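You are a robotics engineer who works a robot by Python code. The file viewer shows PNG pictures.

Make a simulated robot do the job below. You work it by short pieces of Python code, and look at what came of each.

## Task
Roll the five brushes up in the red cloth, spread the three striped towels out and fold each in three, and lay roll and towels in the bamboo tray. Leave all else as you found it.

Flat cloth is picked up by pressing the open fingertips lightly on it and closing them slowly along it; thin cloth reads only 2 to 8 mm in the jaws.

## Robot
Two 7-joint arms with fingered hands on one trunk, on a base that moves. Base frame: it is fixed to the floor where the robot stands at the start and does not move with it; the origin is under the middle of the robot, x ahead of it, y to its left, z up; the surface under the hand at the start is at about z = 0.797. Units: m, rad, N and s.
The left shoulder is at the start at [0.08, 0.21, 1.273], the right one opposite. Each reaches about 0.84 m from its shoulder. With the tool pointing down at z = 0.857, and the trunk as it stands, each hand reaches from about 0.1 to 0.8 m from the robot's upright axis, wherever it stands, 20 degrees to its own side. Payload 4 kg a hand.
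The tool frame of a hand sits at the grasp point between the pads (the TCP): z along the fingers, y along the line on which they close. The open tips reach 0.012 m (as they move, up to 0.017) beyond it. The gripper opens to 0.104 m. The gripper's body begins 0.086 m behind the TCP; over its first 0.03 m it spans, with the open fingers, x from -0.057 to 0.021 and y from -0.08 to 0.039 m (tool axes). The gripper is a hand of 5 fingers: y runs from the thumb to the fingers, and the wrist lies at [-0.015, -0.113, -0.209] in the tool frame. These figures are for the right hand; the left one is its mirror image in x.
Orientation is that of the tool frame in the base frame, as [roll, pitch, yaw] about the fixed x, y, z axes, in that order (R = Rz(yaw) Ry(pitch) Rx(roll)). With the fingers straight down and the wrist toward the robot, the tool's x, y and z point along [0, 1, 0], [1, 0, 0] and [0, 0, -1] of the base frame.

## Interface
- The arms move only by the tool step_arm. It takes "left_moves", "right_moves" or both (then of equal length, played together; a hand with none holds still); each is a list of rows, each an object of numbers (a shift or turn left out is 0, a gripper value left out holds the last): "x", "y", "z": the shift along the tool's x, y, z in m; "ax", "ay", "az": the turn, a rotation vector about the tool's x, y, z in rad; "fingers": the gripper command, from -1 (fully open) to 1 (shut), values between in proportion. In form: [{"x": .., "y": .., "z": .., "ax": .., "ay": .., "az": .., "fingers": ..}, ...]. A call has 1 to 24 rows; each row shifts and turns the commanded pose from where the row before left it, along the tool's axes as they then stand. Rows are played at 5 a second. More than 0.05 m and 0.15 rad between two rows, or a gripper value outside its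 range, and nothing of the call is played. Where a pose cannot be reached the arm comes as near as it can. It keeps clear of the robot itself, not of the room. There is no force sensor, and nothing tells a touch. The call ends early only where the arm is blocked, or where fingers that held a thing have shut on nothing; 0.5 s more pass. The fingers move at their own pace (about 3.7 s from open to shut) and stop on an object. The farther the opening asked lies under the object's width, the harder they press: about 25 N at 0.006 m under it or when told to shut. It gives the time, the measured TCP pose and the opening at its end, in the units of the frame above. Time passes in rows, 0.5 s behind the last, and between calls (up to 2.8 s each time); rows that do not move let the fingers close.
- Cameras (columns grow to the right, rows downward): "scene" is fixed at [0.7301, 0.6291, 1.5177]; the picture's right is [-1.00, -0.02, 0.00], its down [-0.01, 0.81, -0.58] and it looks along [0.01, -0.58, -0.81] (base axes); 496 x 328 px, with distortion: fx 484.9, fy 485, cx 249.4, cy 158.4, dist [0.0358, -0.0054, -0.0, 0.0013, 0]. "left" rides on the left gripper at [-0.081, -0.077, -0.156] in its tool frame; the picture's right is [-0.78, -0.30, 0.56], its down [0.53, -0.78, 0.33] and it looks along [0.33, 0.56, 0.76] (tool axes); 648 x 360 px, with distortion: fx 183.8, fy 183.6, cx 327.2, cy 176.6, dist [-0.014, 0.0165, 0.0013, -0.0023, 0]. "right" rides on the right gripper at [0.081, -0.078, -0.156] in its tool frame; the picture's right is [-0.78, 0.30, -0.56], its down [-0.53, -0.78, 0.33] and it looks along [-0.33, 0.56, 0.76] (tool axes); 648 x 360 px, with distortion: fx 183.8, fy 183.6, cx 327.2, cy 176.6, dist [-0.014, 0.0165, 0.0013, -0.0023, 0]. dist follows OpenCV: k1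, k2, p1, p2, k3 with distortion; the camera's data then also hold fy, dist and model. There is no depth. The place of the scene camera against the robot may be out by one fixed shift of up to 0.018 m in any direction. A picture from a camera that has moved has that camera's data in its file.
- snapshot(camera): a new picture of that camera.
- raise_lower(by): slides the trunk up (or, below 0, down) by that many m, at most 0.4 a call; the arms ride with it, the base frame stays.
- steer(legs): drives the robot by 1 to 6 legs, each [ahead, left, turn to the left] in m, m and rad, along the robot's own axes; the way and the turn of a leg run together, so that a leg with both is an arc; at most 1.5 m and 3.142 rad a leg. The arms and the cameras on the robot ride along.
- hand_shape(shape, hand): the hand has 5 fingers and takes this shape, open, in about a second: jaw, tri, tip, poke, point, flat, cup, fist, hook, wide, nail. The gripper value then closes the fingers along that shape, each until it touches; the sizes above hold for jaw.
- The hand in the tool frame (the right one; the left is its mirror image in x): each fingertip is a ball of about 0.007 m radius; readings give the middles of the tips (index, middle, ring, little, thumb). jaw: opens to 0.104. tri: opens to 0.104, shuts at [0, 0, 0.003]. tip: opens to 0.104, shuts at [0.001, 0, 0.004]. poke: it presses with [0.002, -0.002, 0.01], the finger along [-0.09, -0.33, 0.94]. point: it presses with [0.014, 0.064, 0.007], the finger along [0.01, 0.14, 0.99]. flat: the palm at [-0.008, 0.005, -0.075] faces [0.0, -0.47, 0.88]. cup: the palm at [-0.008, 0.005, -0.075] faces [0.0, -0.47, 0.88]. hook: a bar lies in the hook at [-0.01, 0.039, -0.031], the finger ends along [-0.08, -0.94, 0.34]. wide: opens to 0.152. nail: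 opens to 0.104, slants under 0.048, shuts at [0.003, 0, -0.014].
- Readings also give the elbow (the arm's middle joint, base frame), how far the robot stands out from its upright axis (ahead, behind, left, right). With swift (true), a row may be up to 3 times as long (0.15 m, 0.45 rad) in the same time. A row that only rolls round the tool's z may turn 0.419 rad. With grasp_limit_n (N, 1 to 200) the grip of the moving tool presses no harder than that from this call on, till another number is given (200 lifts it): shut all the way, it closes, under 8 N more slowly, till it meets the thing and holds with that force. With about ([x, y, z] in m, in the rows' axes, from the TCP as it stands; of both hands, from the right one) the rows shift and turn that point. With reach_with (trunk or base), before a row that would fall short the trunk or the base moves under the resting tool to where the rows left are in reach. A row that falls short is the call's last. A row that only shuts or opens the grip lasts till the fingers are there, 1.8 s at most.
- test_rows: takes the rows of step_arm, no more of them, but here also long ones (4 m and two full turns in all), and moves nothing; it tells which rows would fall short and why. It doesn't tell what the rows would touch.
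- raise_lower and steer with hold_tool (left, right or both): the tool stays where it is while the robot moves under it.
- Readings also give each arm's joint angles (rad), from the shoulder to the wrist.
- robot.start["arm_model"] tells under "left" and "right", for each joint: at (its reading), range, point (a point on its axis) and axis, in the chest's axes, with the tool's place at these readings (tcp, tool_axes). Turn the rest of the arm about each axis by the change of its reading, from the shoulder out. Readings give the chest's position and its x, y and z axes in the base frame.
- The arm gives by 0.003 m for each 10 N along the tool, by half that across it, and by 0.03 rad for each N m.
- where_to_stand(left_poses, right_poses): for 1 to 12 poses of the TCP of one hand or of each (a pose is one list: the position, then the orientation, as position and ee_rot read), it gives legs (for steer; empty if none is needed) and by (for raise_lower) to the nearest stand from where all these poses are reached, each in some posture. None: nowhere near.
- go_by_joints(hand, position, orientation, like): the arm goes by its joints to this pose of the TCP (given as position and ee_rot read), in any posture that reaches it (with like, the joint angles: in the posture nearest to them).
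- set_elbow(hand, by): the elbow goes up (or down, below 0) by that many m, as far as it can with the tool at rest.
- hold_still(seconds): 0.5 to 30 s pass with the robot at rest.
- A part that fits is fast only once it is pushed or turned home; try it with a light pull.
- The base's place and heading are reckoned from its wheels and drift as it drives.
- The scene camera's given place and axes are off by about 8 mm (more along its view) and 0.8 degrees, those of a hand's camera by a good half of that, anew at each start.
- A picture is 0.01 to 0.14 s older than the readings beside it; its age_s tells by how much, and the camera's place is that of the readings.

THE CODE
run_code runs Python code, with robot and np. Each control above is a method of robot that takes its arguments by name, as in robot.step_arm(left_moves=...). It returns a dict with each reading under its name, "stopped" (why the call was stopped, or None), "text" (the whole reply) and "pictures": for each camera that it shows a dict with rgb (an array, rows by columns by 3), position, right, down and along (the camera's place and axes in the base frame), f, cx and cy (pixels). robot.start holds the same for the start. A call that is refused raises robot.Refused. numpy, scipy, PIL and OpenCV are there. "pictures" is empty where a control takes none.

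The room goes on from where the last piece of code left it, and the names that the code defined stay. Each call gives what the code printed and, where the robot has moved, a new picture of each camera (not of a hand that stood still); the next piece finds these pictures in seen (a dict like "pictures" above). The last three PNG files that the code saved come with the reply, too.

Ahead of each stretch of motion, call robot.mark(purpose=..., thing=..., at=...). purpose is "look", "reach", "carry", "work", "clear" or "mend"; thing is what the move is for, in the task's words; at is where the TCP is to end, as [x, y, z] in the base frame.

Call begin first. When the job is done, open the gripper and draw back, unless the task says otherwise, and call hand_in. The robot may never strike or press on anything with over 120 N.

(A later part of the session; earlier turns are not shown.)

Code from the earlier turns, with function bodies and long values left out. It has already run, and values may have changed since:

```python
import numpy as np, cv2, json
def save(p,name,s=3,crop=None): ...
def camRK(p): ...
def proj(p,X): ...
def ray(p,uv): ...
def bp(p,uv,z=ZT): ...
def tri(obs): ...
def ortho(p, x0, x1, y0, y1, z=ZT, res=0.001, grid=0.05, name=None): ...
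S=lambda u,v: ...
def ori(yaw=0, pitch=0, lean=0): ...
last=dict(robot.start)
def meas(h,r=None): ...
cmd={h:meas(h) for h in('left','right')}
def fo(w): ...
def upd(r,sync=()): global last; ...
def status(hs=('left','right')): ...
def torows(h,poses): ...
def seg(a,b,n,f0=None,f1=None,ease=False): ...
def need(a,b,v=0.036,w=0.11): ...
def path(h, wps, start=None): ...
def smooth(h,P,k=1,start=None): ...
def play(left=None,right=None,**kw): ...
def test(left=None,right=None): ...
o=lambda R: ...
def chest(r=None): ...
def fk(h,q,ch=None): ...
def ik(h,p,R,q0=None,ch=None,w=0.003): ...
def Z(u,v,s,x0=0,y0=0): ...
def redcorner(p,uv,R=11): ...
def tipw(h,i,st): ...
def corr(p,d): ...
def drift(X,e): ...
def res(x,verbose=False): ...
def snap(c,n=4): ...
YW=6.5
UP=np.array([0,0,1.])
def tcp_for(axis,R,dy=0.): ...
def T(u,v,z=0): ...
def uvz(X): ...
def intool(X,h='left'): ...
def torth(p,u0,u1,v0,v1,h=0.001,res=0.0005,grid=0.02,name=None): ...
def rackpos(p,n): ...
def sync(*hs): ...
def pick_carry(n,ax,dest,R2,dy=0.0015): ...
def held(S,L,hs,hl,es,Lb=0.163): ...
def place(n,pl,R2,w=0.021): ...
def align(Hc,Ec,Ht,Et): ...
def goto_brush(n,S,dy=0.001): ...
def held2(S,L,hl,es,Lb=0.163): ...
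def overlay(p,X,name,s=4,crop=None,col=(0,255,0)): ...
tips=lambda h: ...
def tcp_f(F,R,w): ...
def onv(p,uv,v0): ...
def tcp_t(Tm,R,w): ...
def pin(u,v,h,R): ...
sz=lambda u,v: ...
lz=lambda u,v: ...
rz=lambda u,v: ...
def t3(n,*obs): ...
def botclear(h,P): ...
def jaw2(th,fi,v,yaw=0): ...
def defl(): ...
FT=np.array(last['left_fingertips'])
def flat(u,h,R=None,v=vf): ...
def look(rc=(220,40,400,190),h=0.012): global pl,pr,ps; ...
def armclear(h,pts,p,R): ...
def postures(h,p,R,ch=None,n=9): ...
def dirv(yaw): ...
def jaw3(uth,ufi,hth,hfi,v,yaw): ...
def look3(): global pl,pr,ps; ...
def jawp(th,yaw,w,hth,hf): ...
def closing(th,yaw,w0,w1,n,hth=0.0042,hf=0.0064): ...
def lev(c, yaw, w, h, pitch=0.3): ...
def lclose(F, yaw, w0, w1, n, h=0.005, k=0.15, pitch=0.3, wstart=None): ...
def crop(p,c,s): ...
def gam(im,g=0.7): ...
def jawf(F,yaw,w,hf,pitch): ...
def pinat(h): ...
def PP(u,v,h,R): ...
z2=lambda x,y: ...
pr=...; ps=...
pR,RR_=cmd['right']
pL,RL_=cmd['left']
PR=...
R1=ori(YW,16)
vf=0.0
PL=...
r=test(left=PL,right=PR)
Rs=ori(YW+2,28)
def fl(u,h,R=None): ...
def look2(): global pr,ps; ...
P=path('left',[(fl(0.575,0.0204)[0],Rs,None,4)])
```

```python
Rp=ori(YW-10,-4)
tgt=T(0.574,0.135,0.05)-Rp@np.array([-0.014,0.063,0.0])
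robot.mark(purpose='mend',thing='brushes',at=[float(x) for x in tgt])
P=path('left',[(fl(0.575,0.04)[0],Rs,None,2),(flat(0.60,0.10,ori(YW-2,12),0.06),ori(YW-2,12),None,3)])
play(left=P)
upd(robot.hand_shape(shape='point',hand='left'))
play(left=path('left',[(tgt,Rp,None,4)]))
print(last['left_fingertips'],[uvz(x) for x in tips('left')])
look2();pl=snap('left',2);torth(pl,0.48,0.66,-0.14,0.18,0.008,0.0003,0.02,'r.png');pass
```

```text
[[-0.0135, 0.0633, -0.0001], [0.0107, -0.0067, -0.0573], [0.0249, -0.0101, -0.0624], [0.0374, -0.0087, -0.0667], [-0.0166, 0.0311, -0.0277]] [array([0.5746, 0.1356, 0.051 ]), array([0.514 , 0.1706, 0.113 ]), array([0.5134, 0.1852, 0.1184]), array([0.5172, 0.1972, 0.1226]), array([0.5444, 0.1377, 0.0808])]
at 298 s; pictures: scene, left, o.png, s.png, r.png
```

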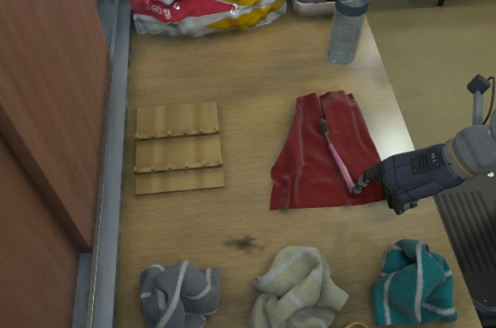

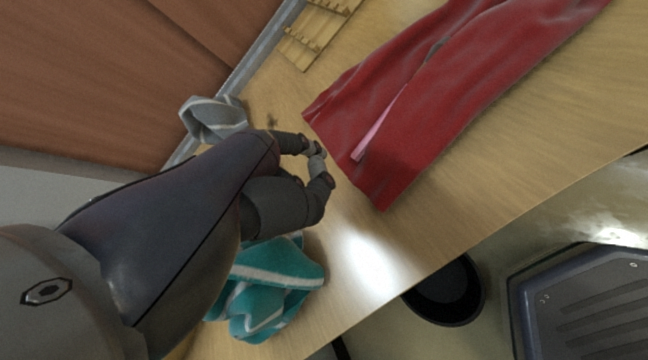

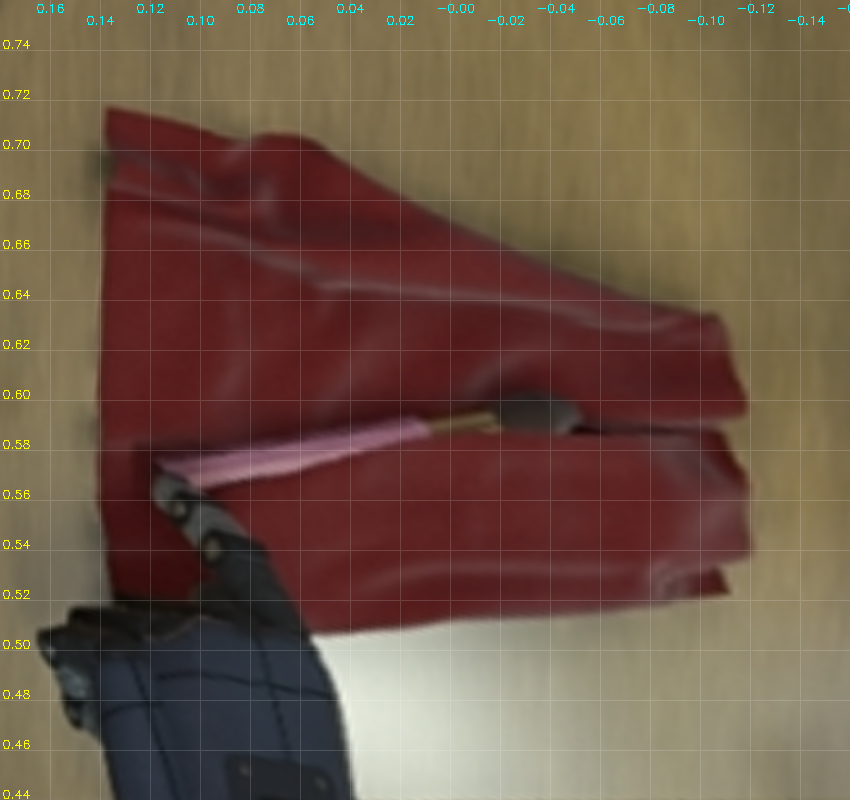

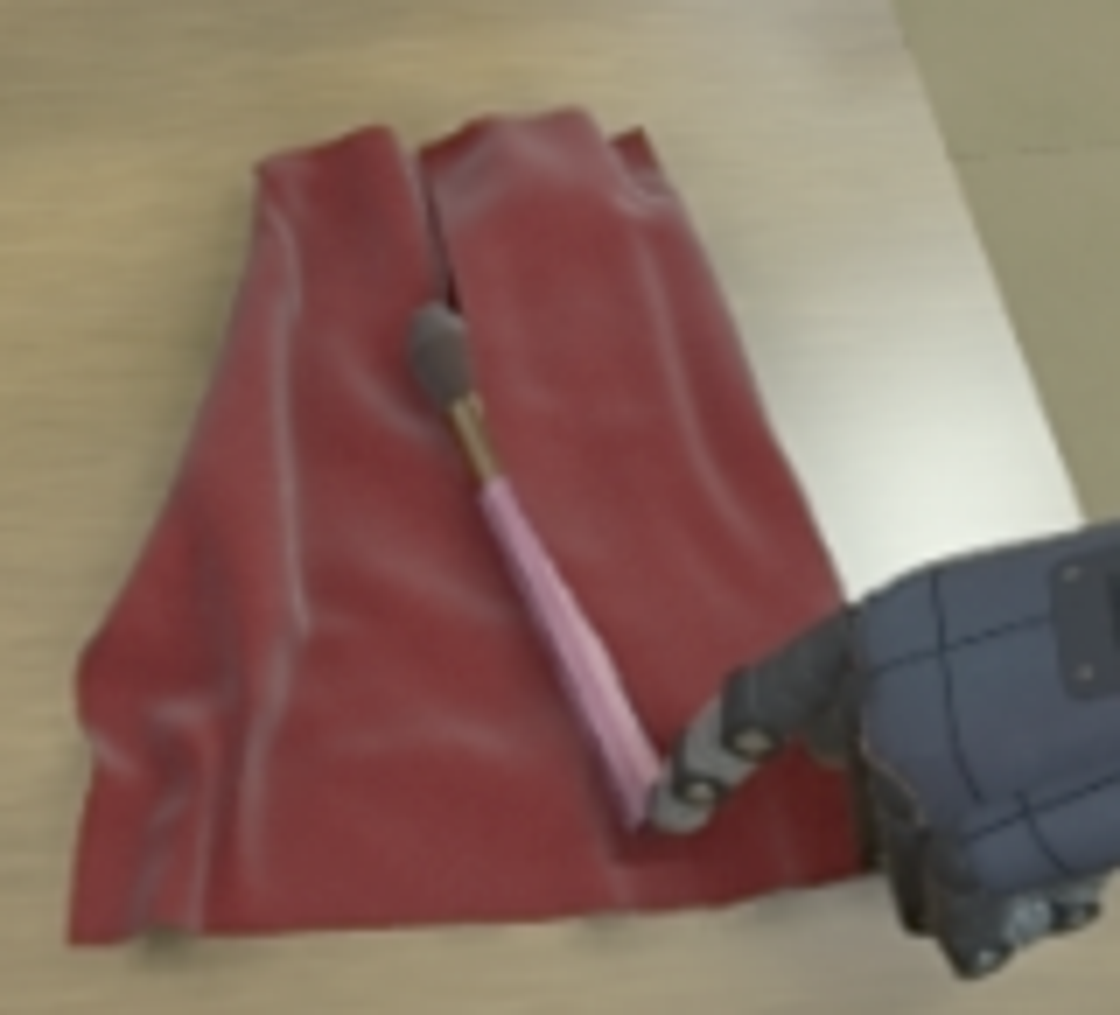

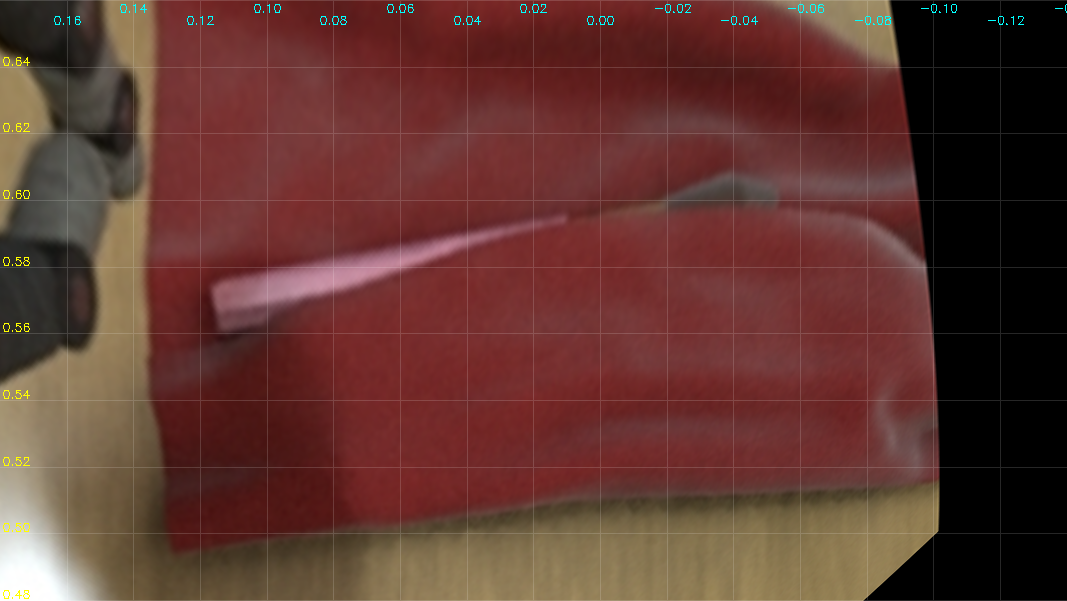

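```python
def pt(u,v,h): return T(u,v,h)-Rp@np.array([-0.0135,0.0633,0.0])
P=path('left',[(pt(0.569,0.133,0.02),Rp,None,2),(pt(0.569,0.131,0.0098),Rp,None,1),(pt(0.577,0.088,0.0098),Rp,None,5),(pt(0.579,0.093,0.02),Rp,None,1),(pt(0.58,0.09,0.06),Rp,None,2)])
robot.mark(purpose='mend',thing='brushes',at=[float(x) for x in P[-4][0]])
play(left=P)
look2();pl=snap('left',2);torth(pl,0.48,0.66,-0.14,0.18,0.008,0.0003,0.02,'r.png');pass
```

```text
at 300 s; pictures: scene, left, o.png, s.png, r.png
```

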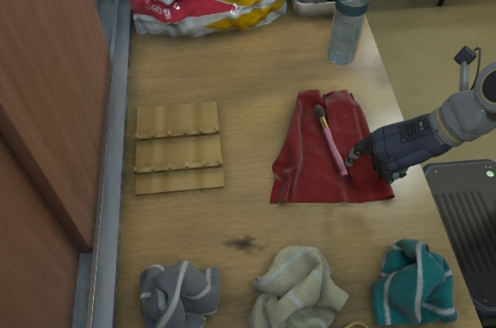

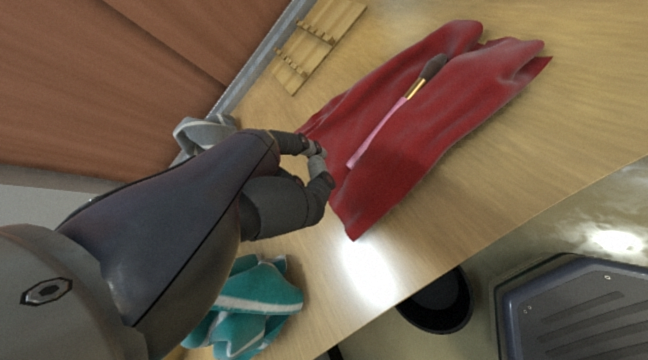

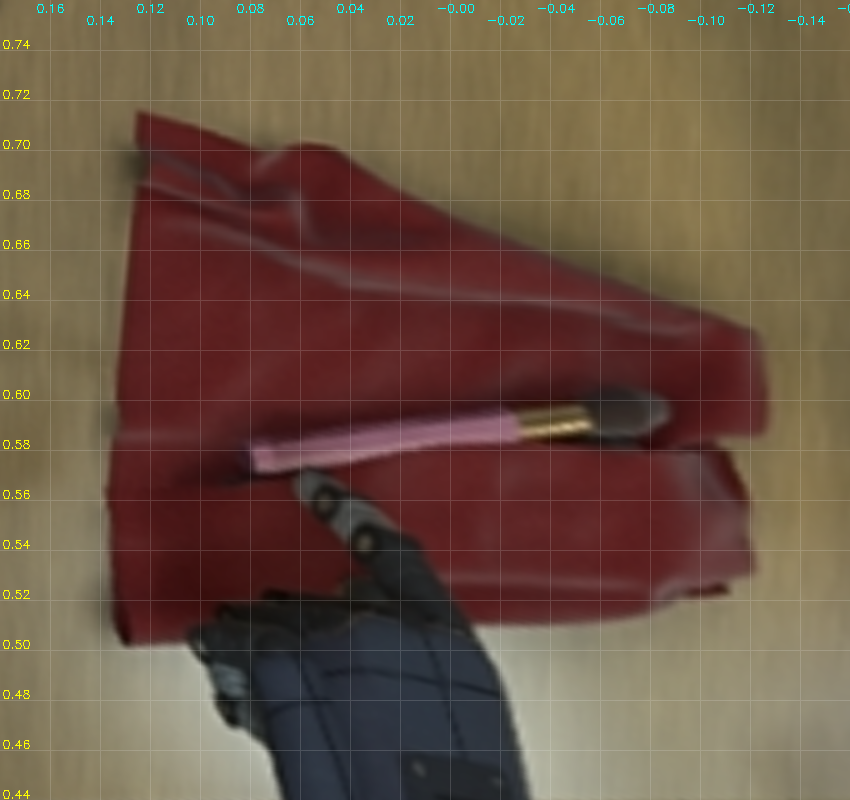

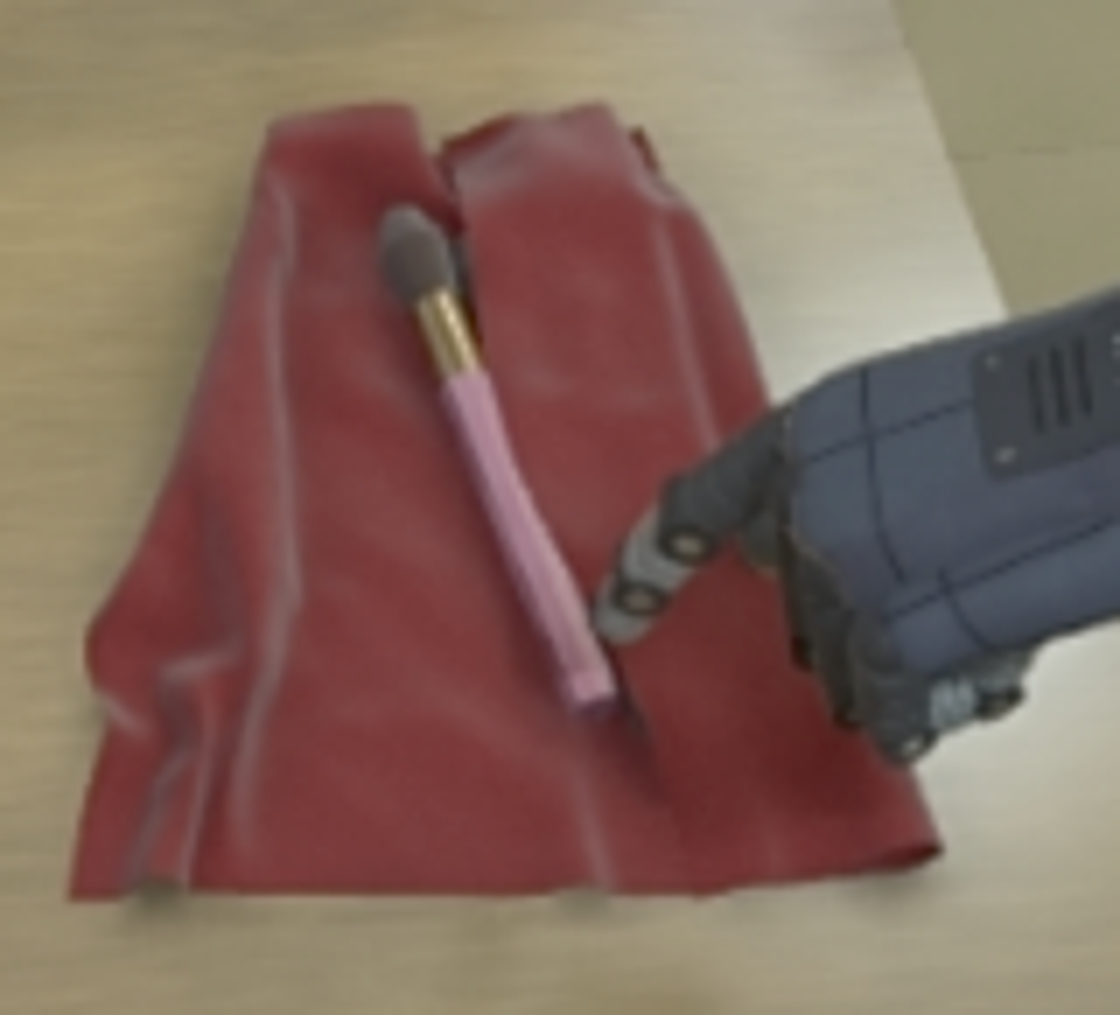

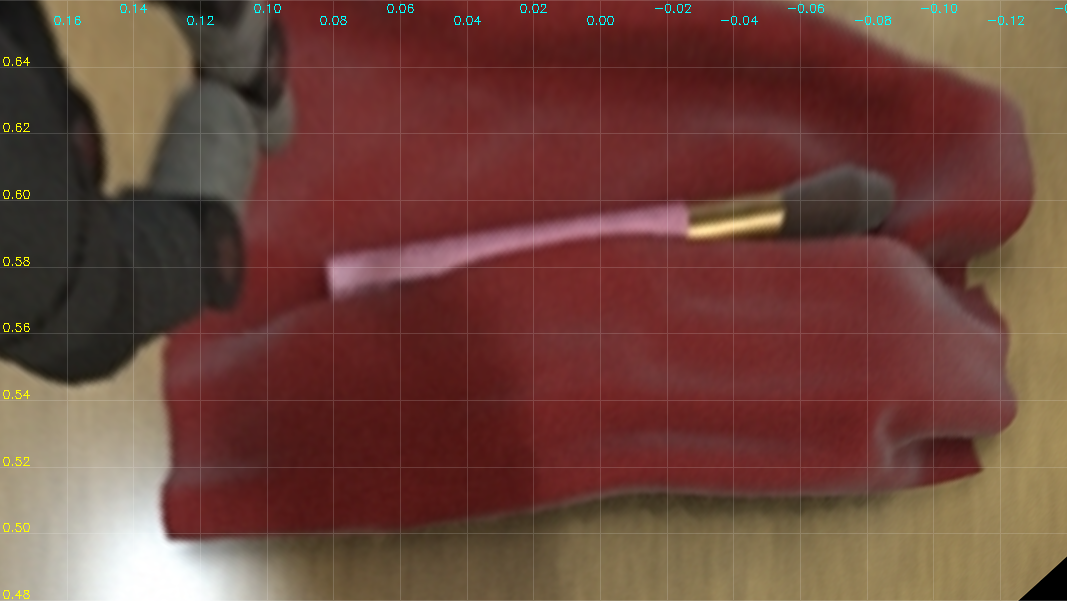

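```python
vf=0.012
R1=ori(YW,14)
robot.mark(purpose='work',thing='red cloth with the five brushes',at=[float(x) for x in fl(0.59,0.02)[0]])
play(left=path('left',[(flat(0.575,0.115,R1,vf+0.01),R1,None,3)]))
upd(robot.hand_shape(shape='flat',hand='left'))
P=path('left',[(fl(0.540,0.05)[0],Rs,None,4),(fl(0.540,0.029)[0],Rs,None,2),(fl(0.542,0.0205)[0],Rs,None,2),(fl(0.592,0.0205)[0],Rs,None,6)])
play(left=P)
print([uvz(x) for x in tips('left')],defl());look2()
```

```text
[array([ 0.5817, -0.0008,  0.0229]), array([0.5919, 0.0222, 0.023 ]), array([0.5821, 0.0444, 0.0229]), array([0.5559, 0.0652, 0.0217]), array([ 0.5375, -0.0312,  0.0243])] (array([-0.2,  0.6,  1. , -1.6,  0.9]), array([ 0.8, -1.2,  1.6]))
at 307 s; pictures: scene, left, o.png, r.png, s.png
```

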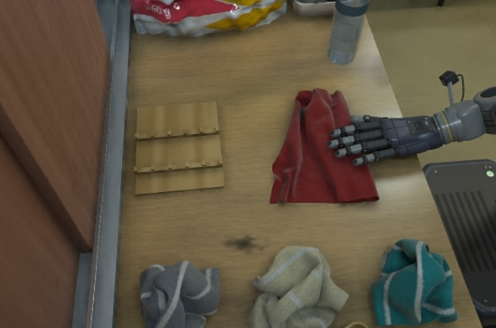

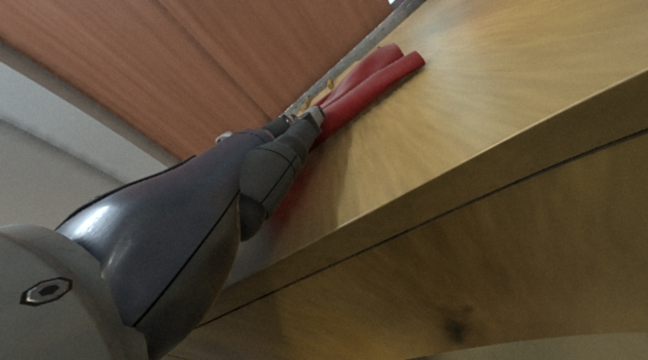

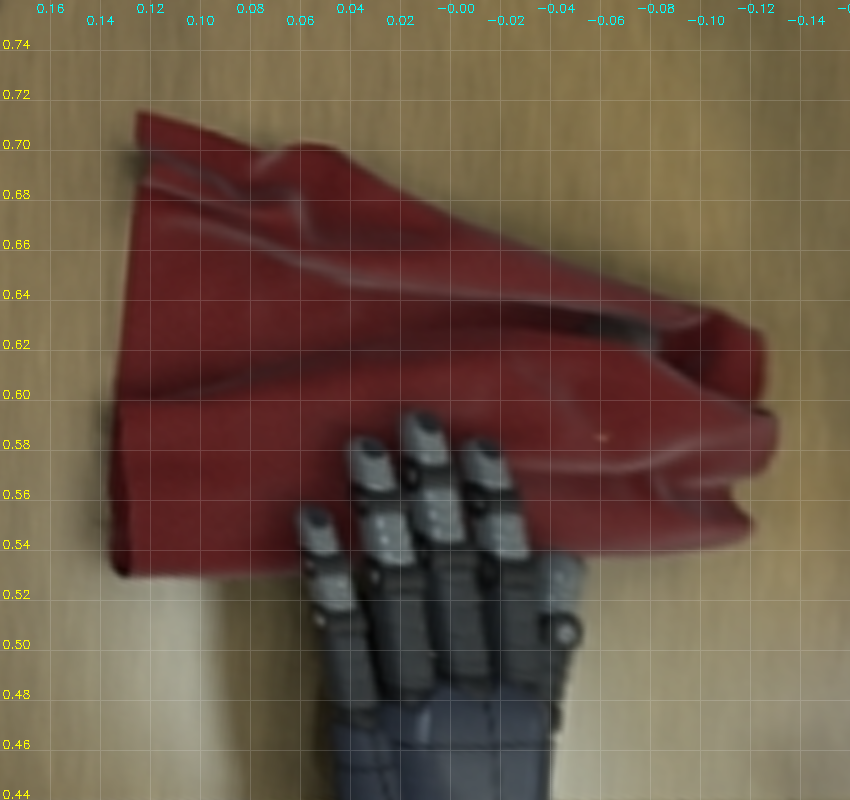

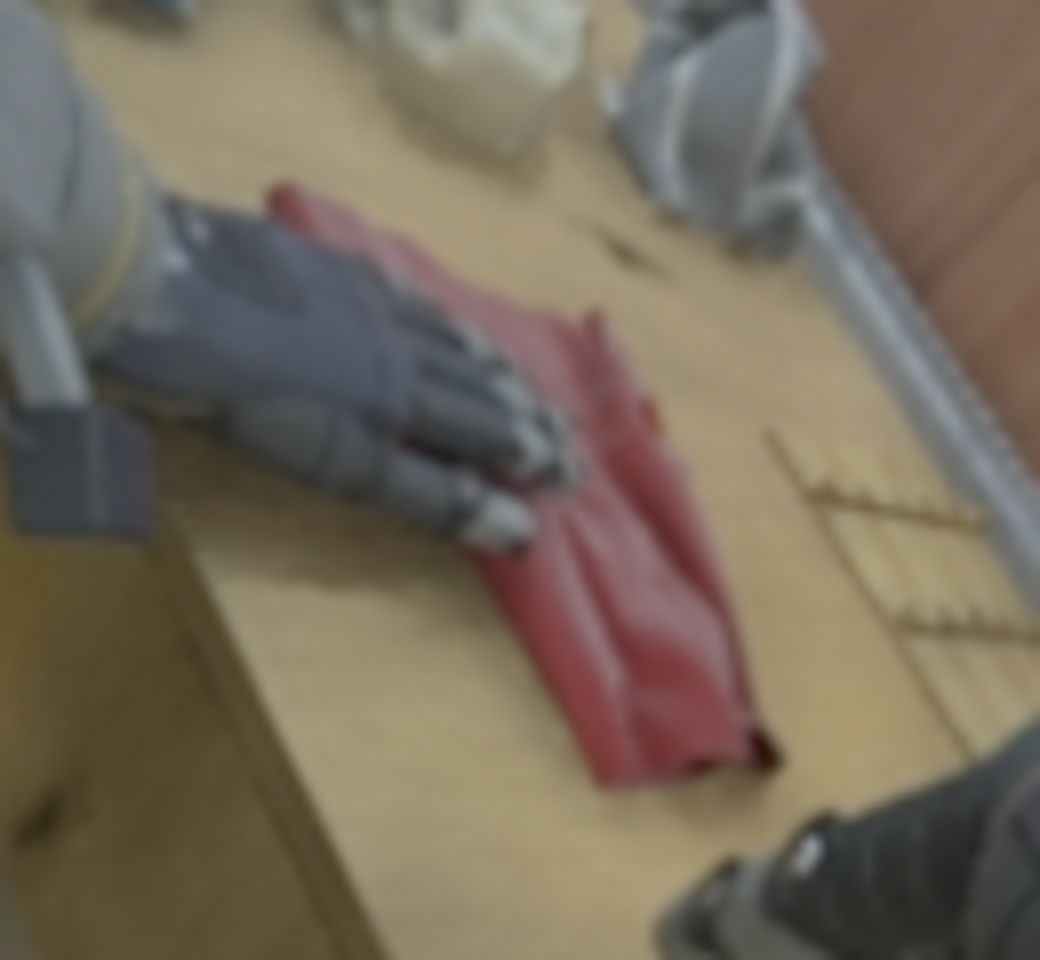

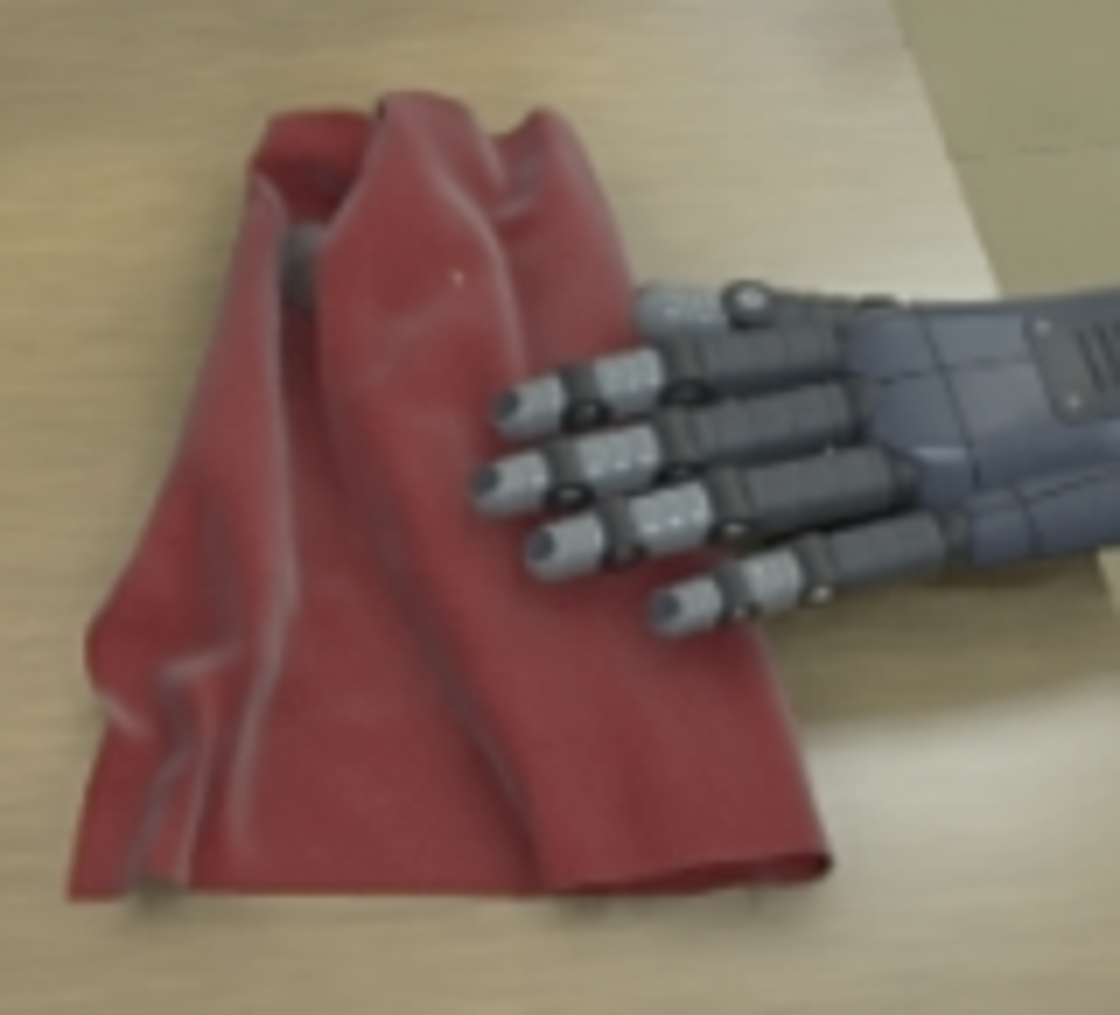

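```python
status()
look2()
```

```text
left p [0.5039 0.0652 0.7522] err mm [ 0.8 -1.2  1.6] rot [-0.3 -0.2 -0.2] open 0.096 elbow [0.32, 0.309, 1.037] q [0.384, 1.063, -2.316, 1.658, -0.255, -1.456, 2.162]
right p [ 0.355  -0.2455  0.93  ] err mm [ 0.1 -1.1 -1. ] rot [-0.3  0.2  0. ] open 0.1008 elbow [0.056, -0.342, 0.897] q [-0.878, -0.428, 1.62, 2.377, 1.339, -1.742, -0.724]
t 306.5 stopped None chest [0.038, -0.0505, 1.1705]
at 311 s; pictures: o.png, r.png, s.png
```

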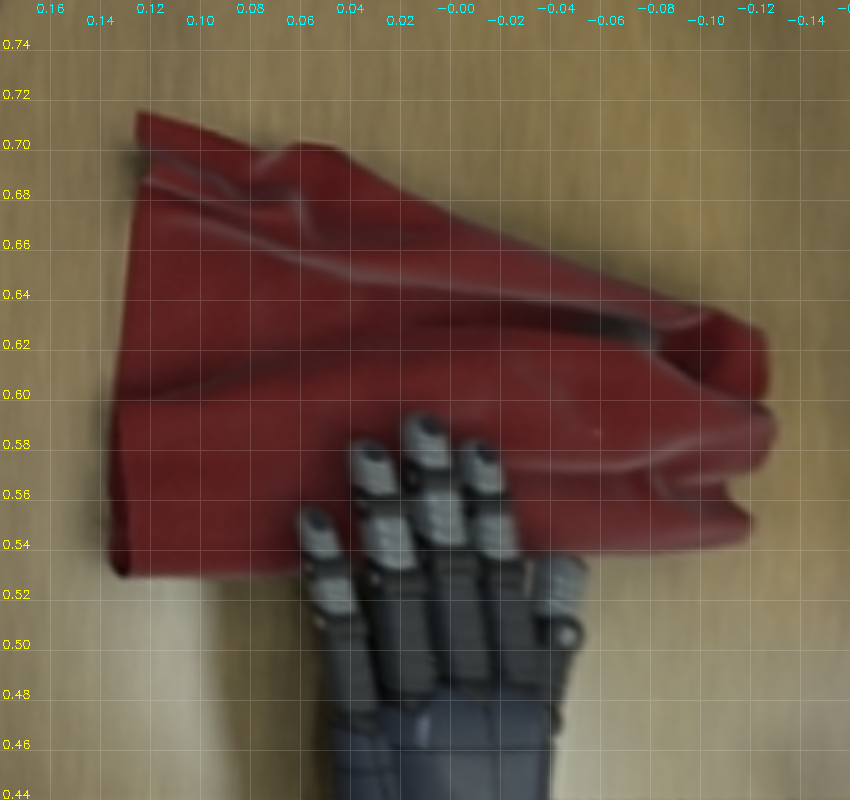

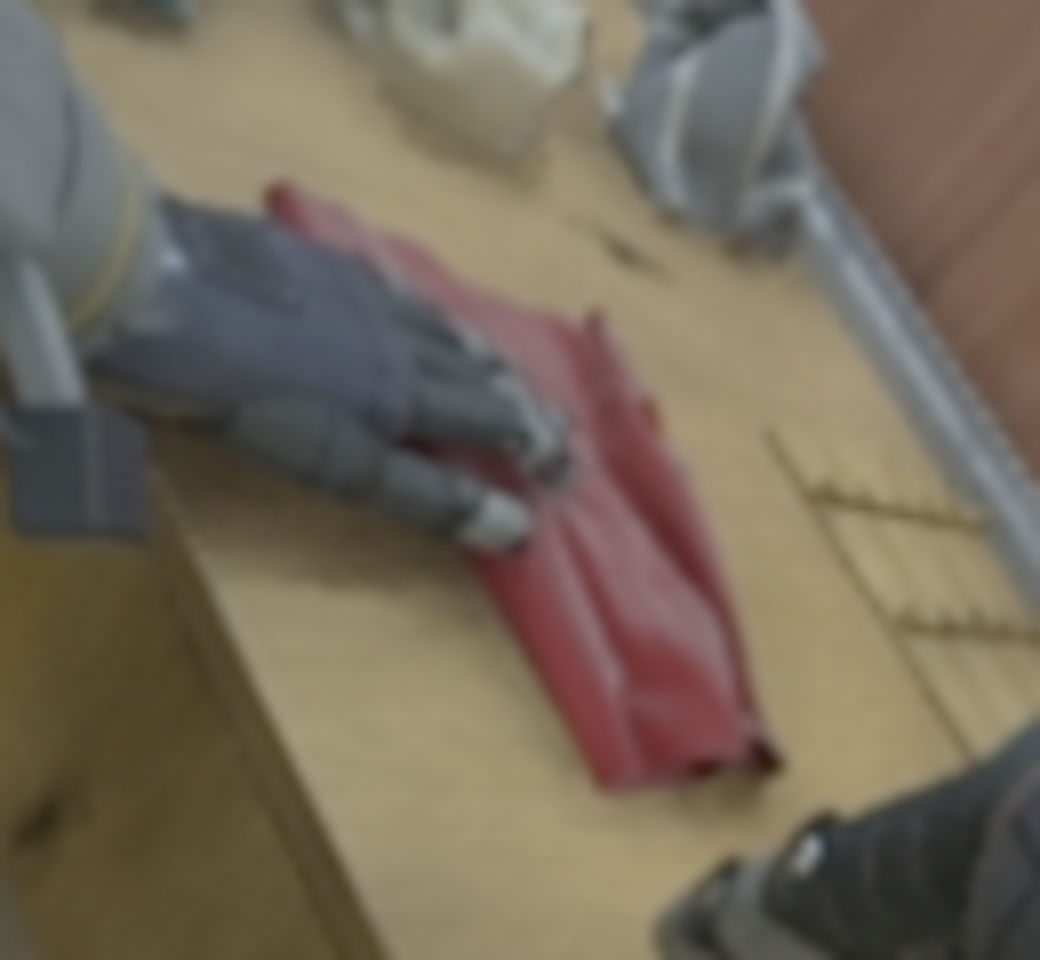

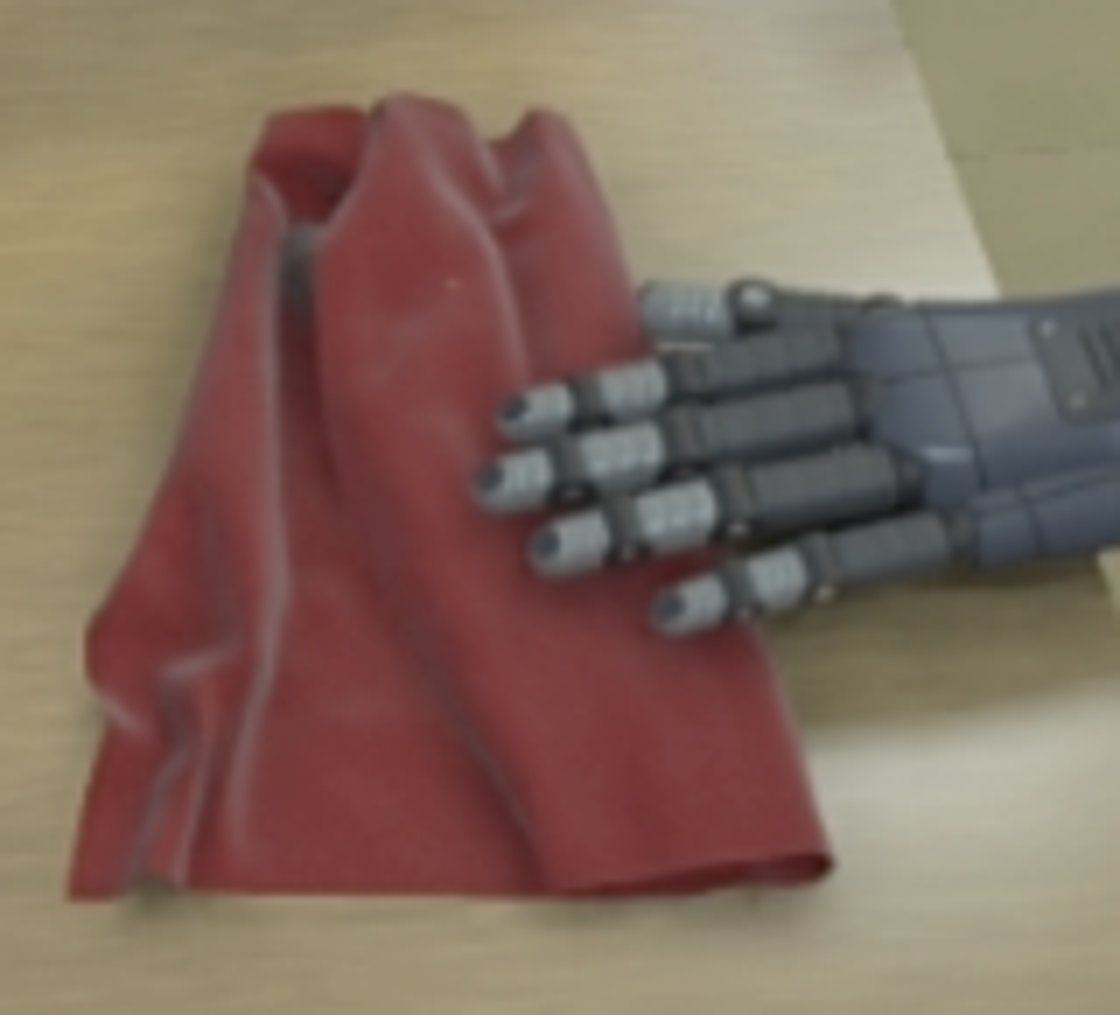

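```python
robot.mark(purpose='work',thing='red cloth with the five brushes',at=list(fl(0.637,0.0205)[0]))
P=path('left',[fl(0.637,0.0205)+(8,)])
play(left=P); print(defl()); status(['left']); look2()
```

```text
(array([-1. ,  1.2,  1. , -1.6,  0.9]), array([ 0.6, -1.2,  1. ]))
left p [0.5485 0.0703 0.7516] err mm [ 0.6 -1.2  1. ] rot [-0.1 -0.2 -0.1] open 0.096 elbow [0.326, 0.308, 1.046] q [0.365, 1.101, -2.253, 1.546, -0.206, -1.323, 2.138]
t 313.1 stopped None chest [0.0383, -0.0505, 1.171]
at 314 s; pictures: scene, left, o.png, r.png, s.png
```

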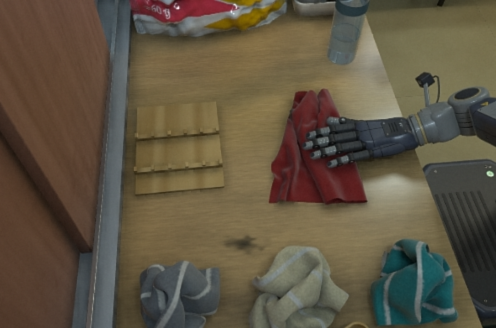

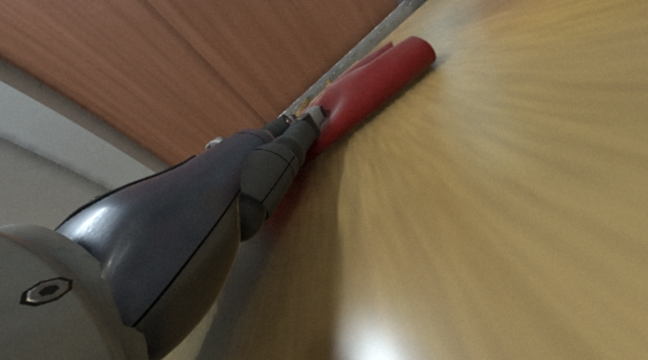

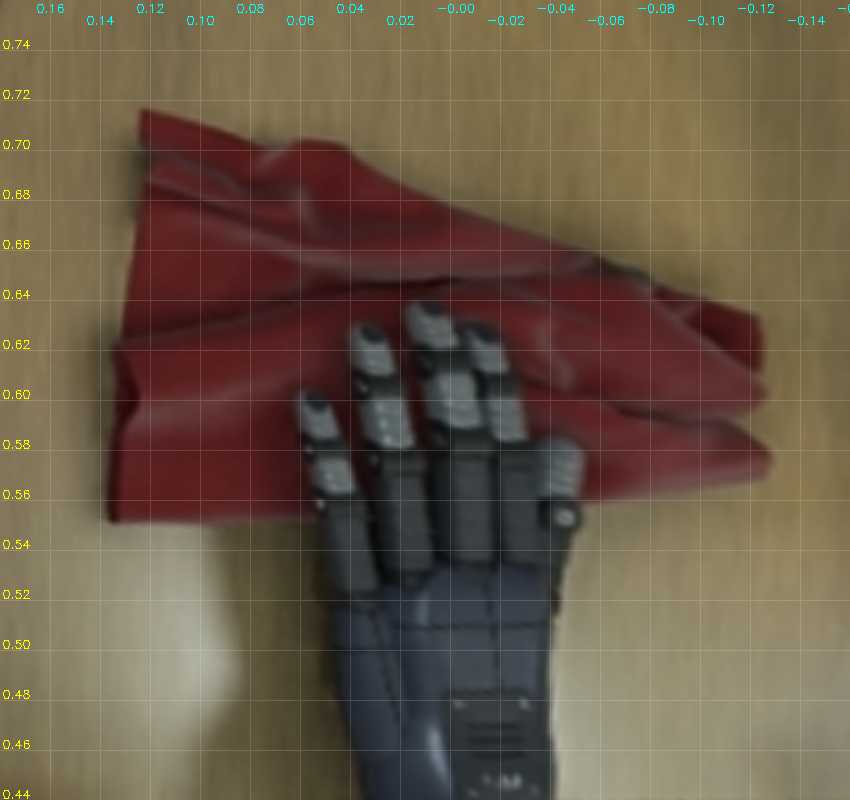

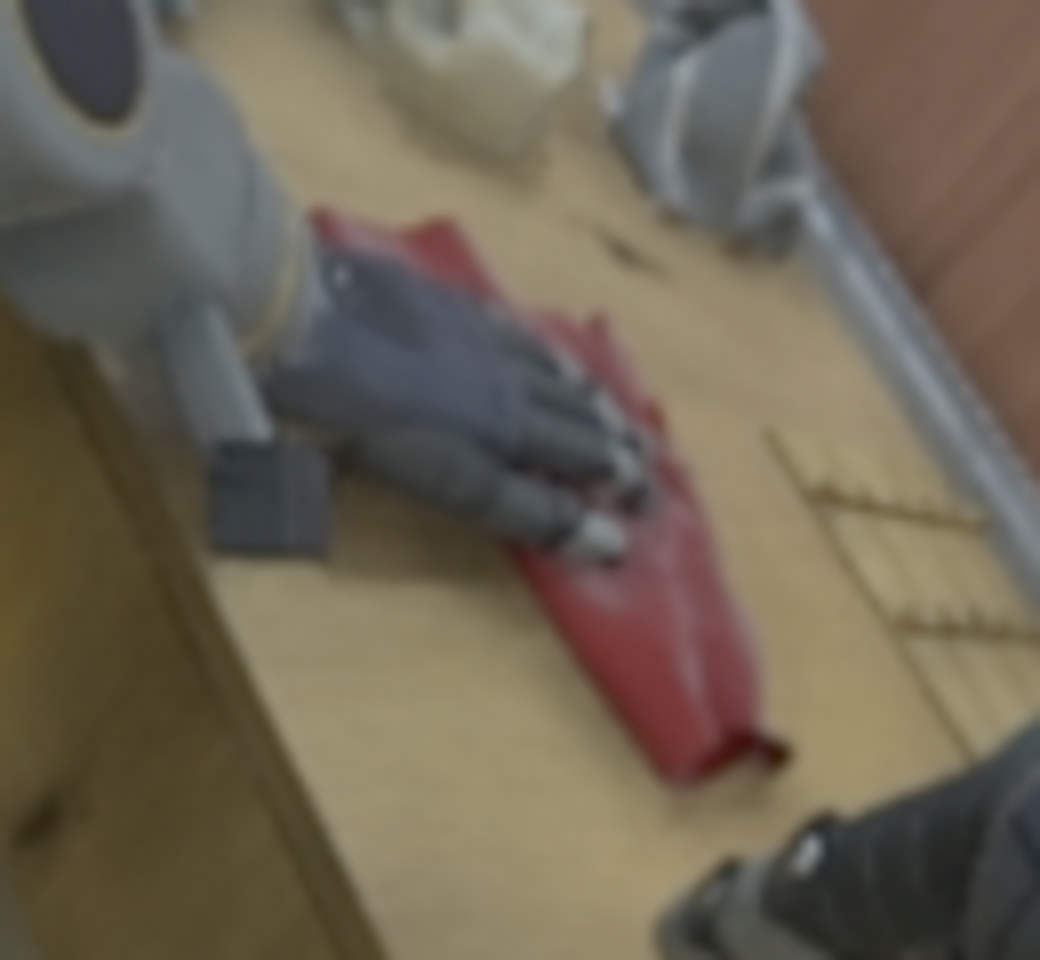

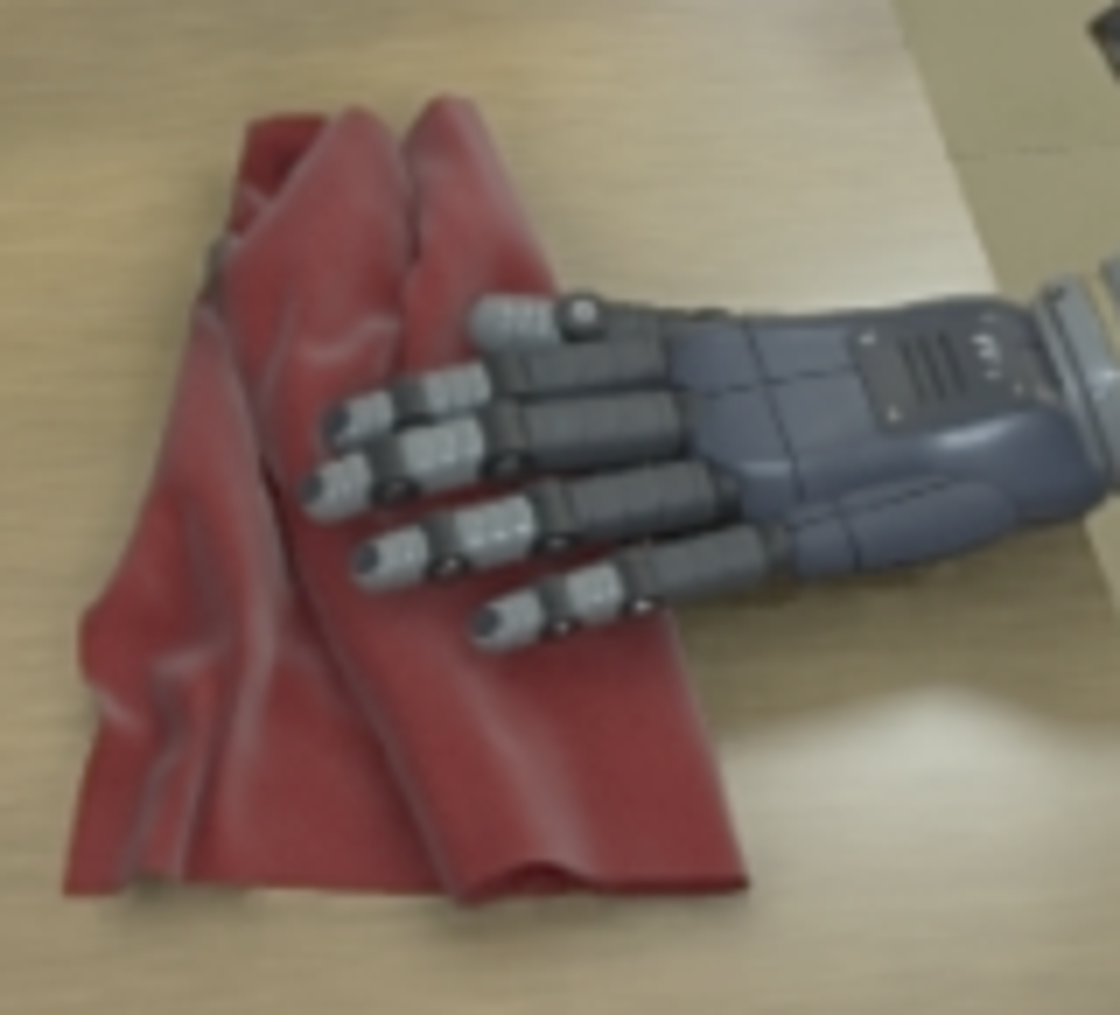

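```python
pl=snap('left',3)
save(gam(pl['rgb']),'l.png',6,(270,20,460,190))
save(gam(ps['rgb']),'s.png',16,(275,80,345,145))
print(FT, np.array(last['left_fingertips']))
print([uvz(t).round(4) for t in tips('left')])
```

```text
[[-0.0118  0.0969 -0.0249]
 [ 0.0108  0.1061 -0.0193]
 [ 0.0319  0.0972 -0.0237]
 [ 0.0545  0.0764 -0.0366]
 [-0.0426  0.0559 -0.0472]] [[-0.0119  0.0961 -0.0242]
 [ 0.0104  0.106  -0.0207]
 [ 0.0337  0.0985 -0.0241]
 [ 0.0554  0.0756 -0.0352]
 [-0.0403  0.0574 -0.0474]]
[array([ 0.6267, -0.0014,  0.0213]), array([0.6363, 0.0213, 0.0228]), array([0.6272, 0.0443, 0.0222]), array([0.6011, 0.0651, 0.0211]), array([ 0.5826, -0.0313,  0.0236])]
at 317 s; pictures: l.png, s.png
```

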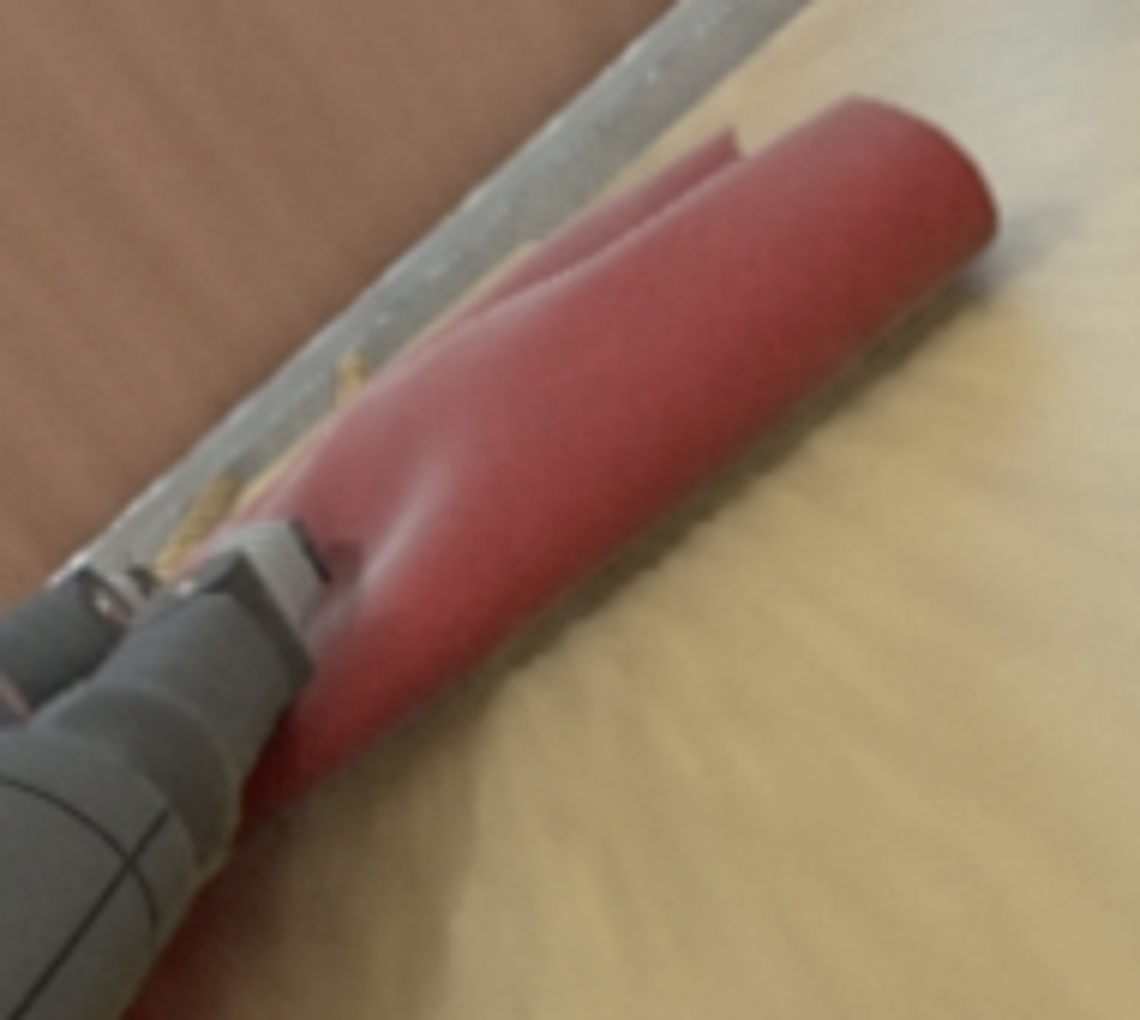

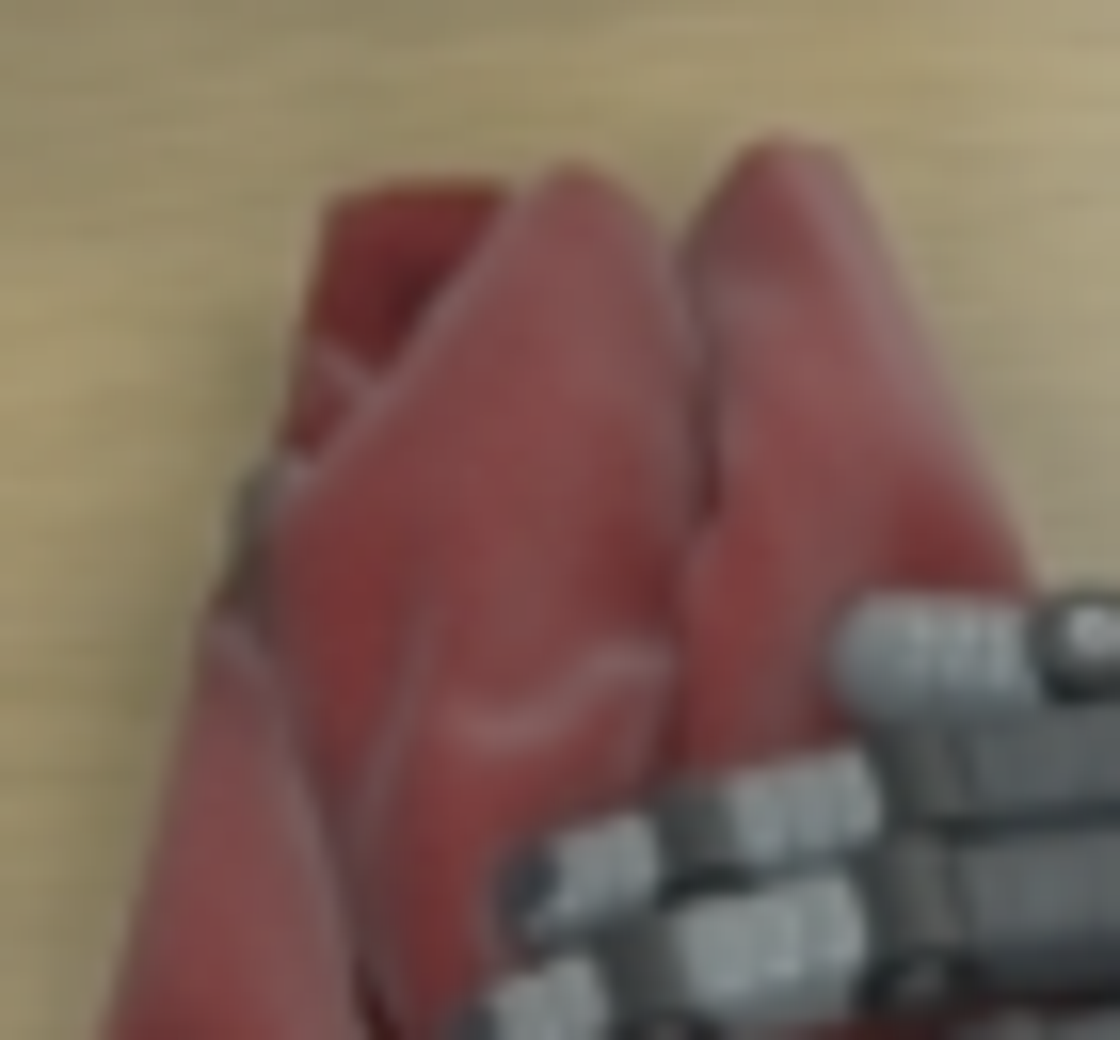

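```python
robot.mark(purpose='work',thing='red cloth with the five brushes',at=list(fl(0.667,0.0205)[0]))
P=path('left',[fl(0.667,0.0205)+(6,)])
play(left=P); print(defl()); status(['left']); look2()
```

```text
(array([-1.7,  0.4,  1. , -1.6,  2. ]), array([ 0.8, -1.2,  1.9]))
left p [0.5785 0.0737 0.7525] err mm [ 0.8 -1.2  1.9] rot [-0.2 -0.4 -0.2] open 0.0 elbow [0.331, 0.305, 1.052] q [0.344, 1.126, -2.218, 1.464, -0.176, -1.234, 2.131]
t 318.9 stopped None chest [0.038, -0.0505, 1.1703]
at 320 s; pictures: scene, left, o.png, r.png, s.png
```

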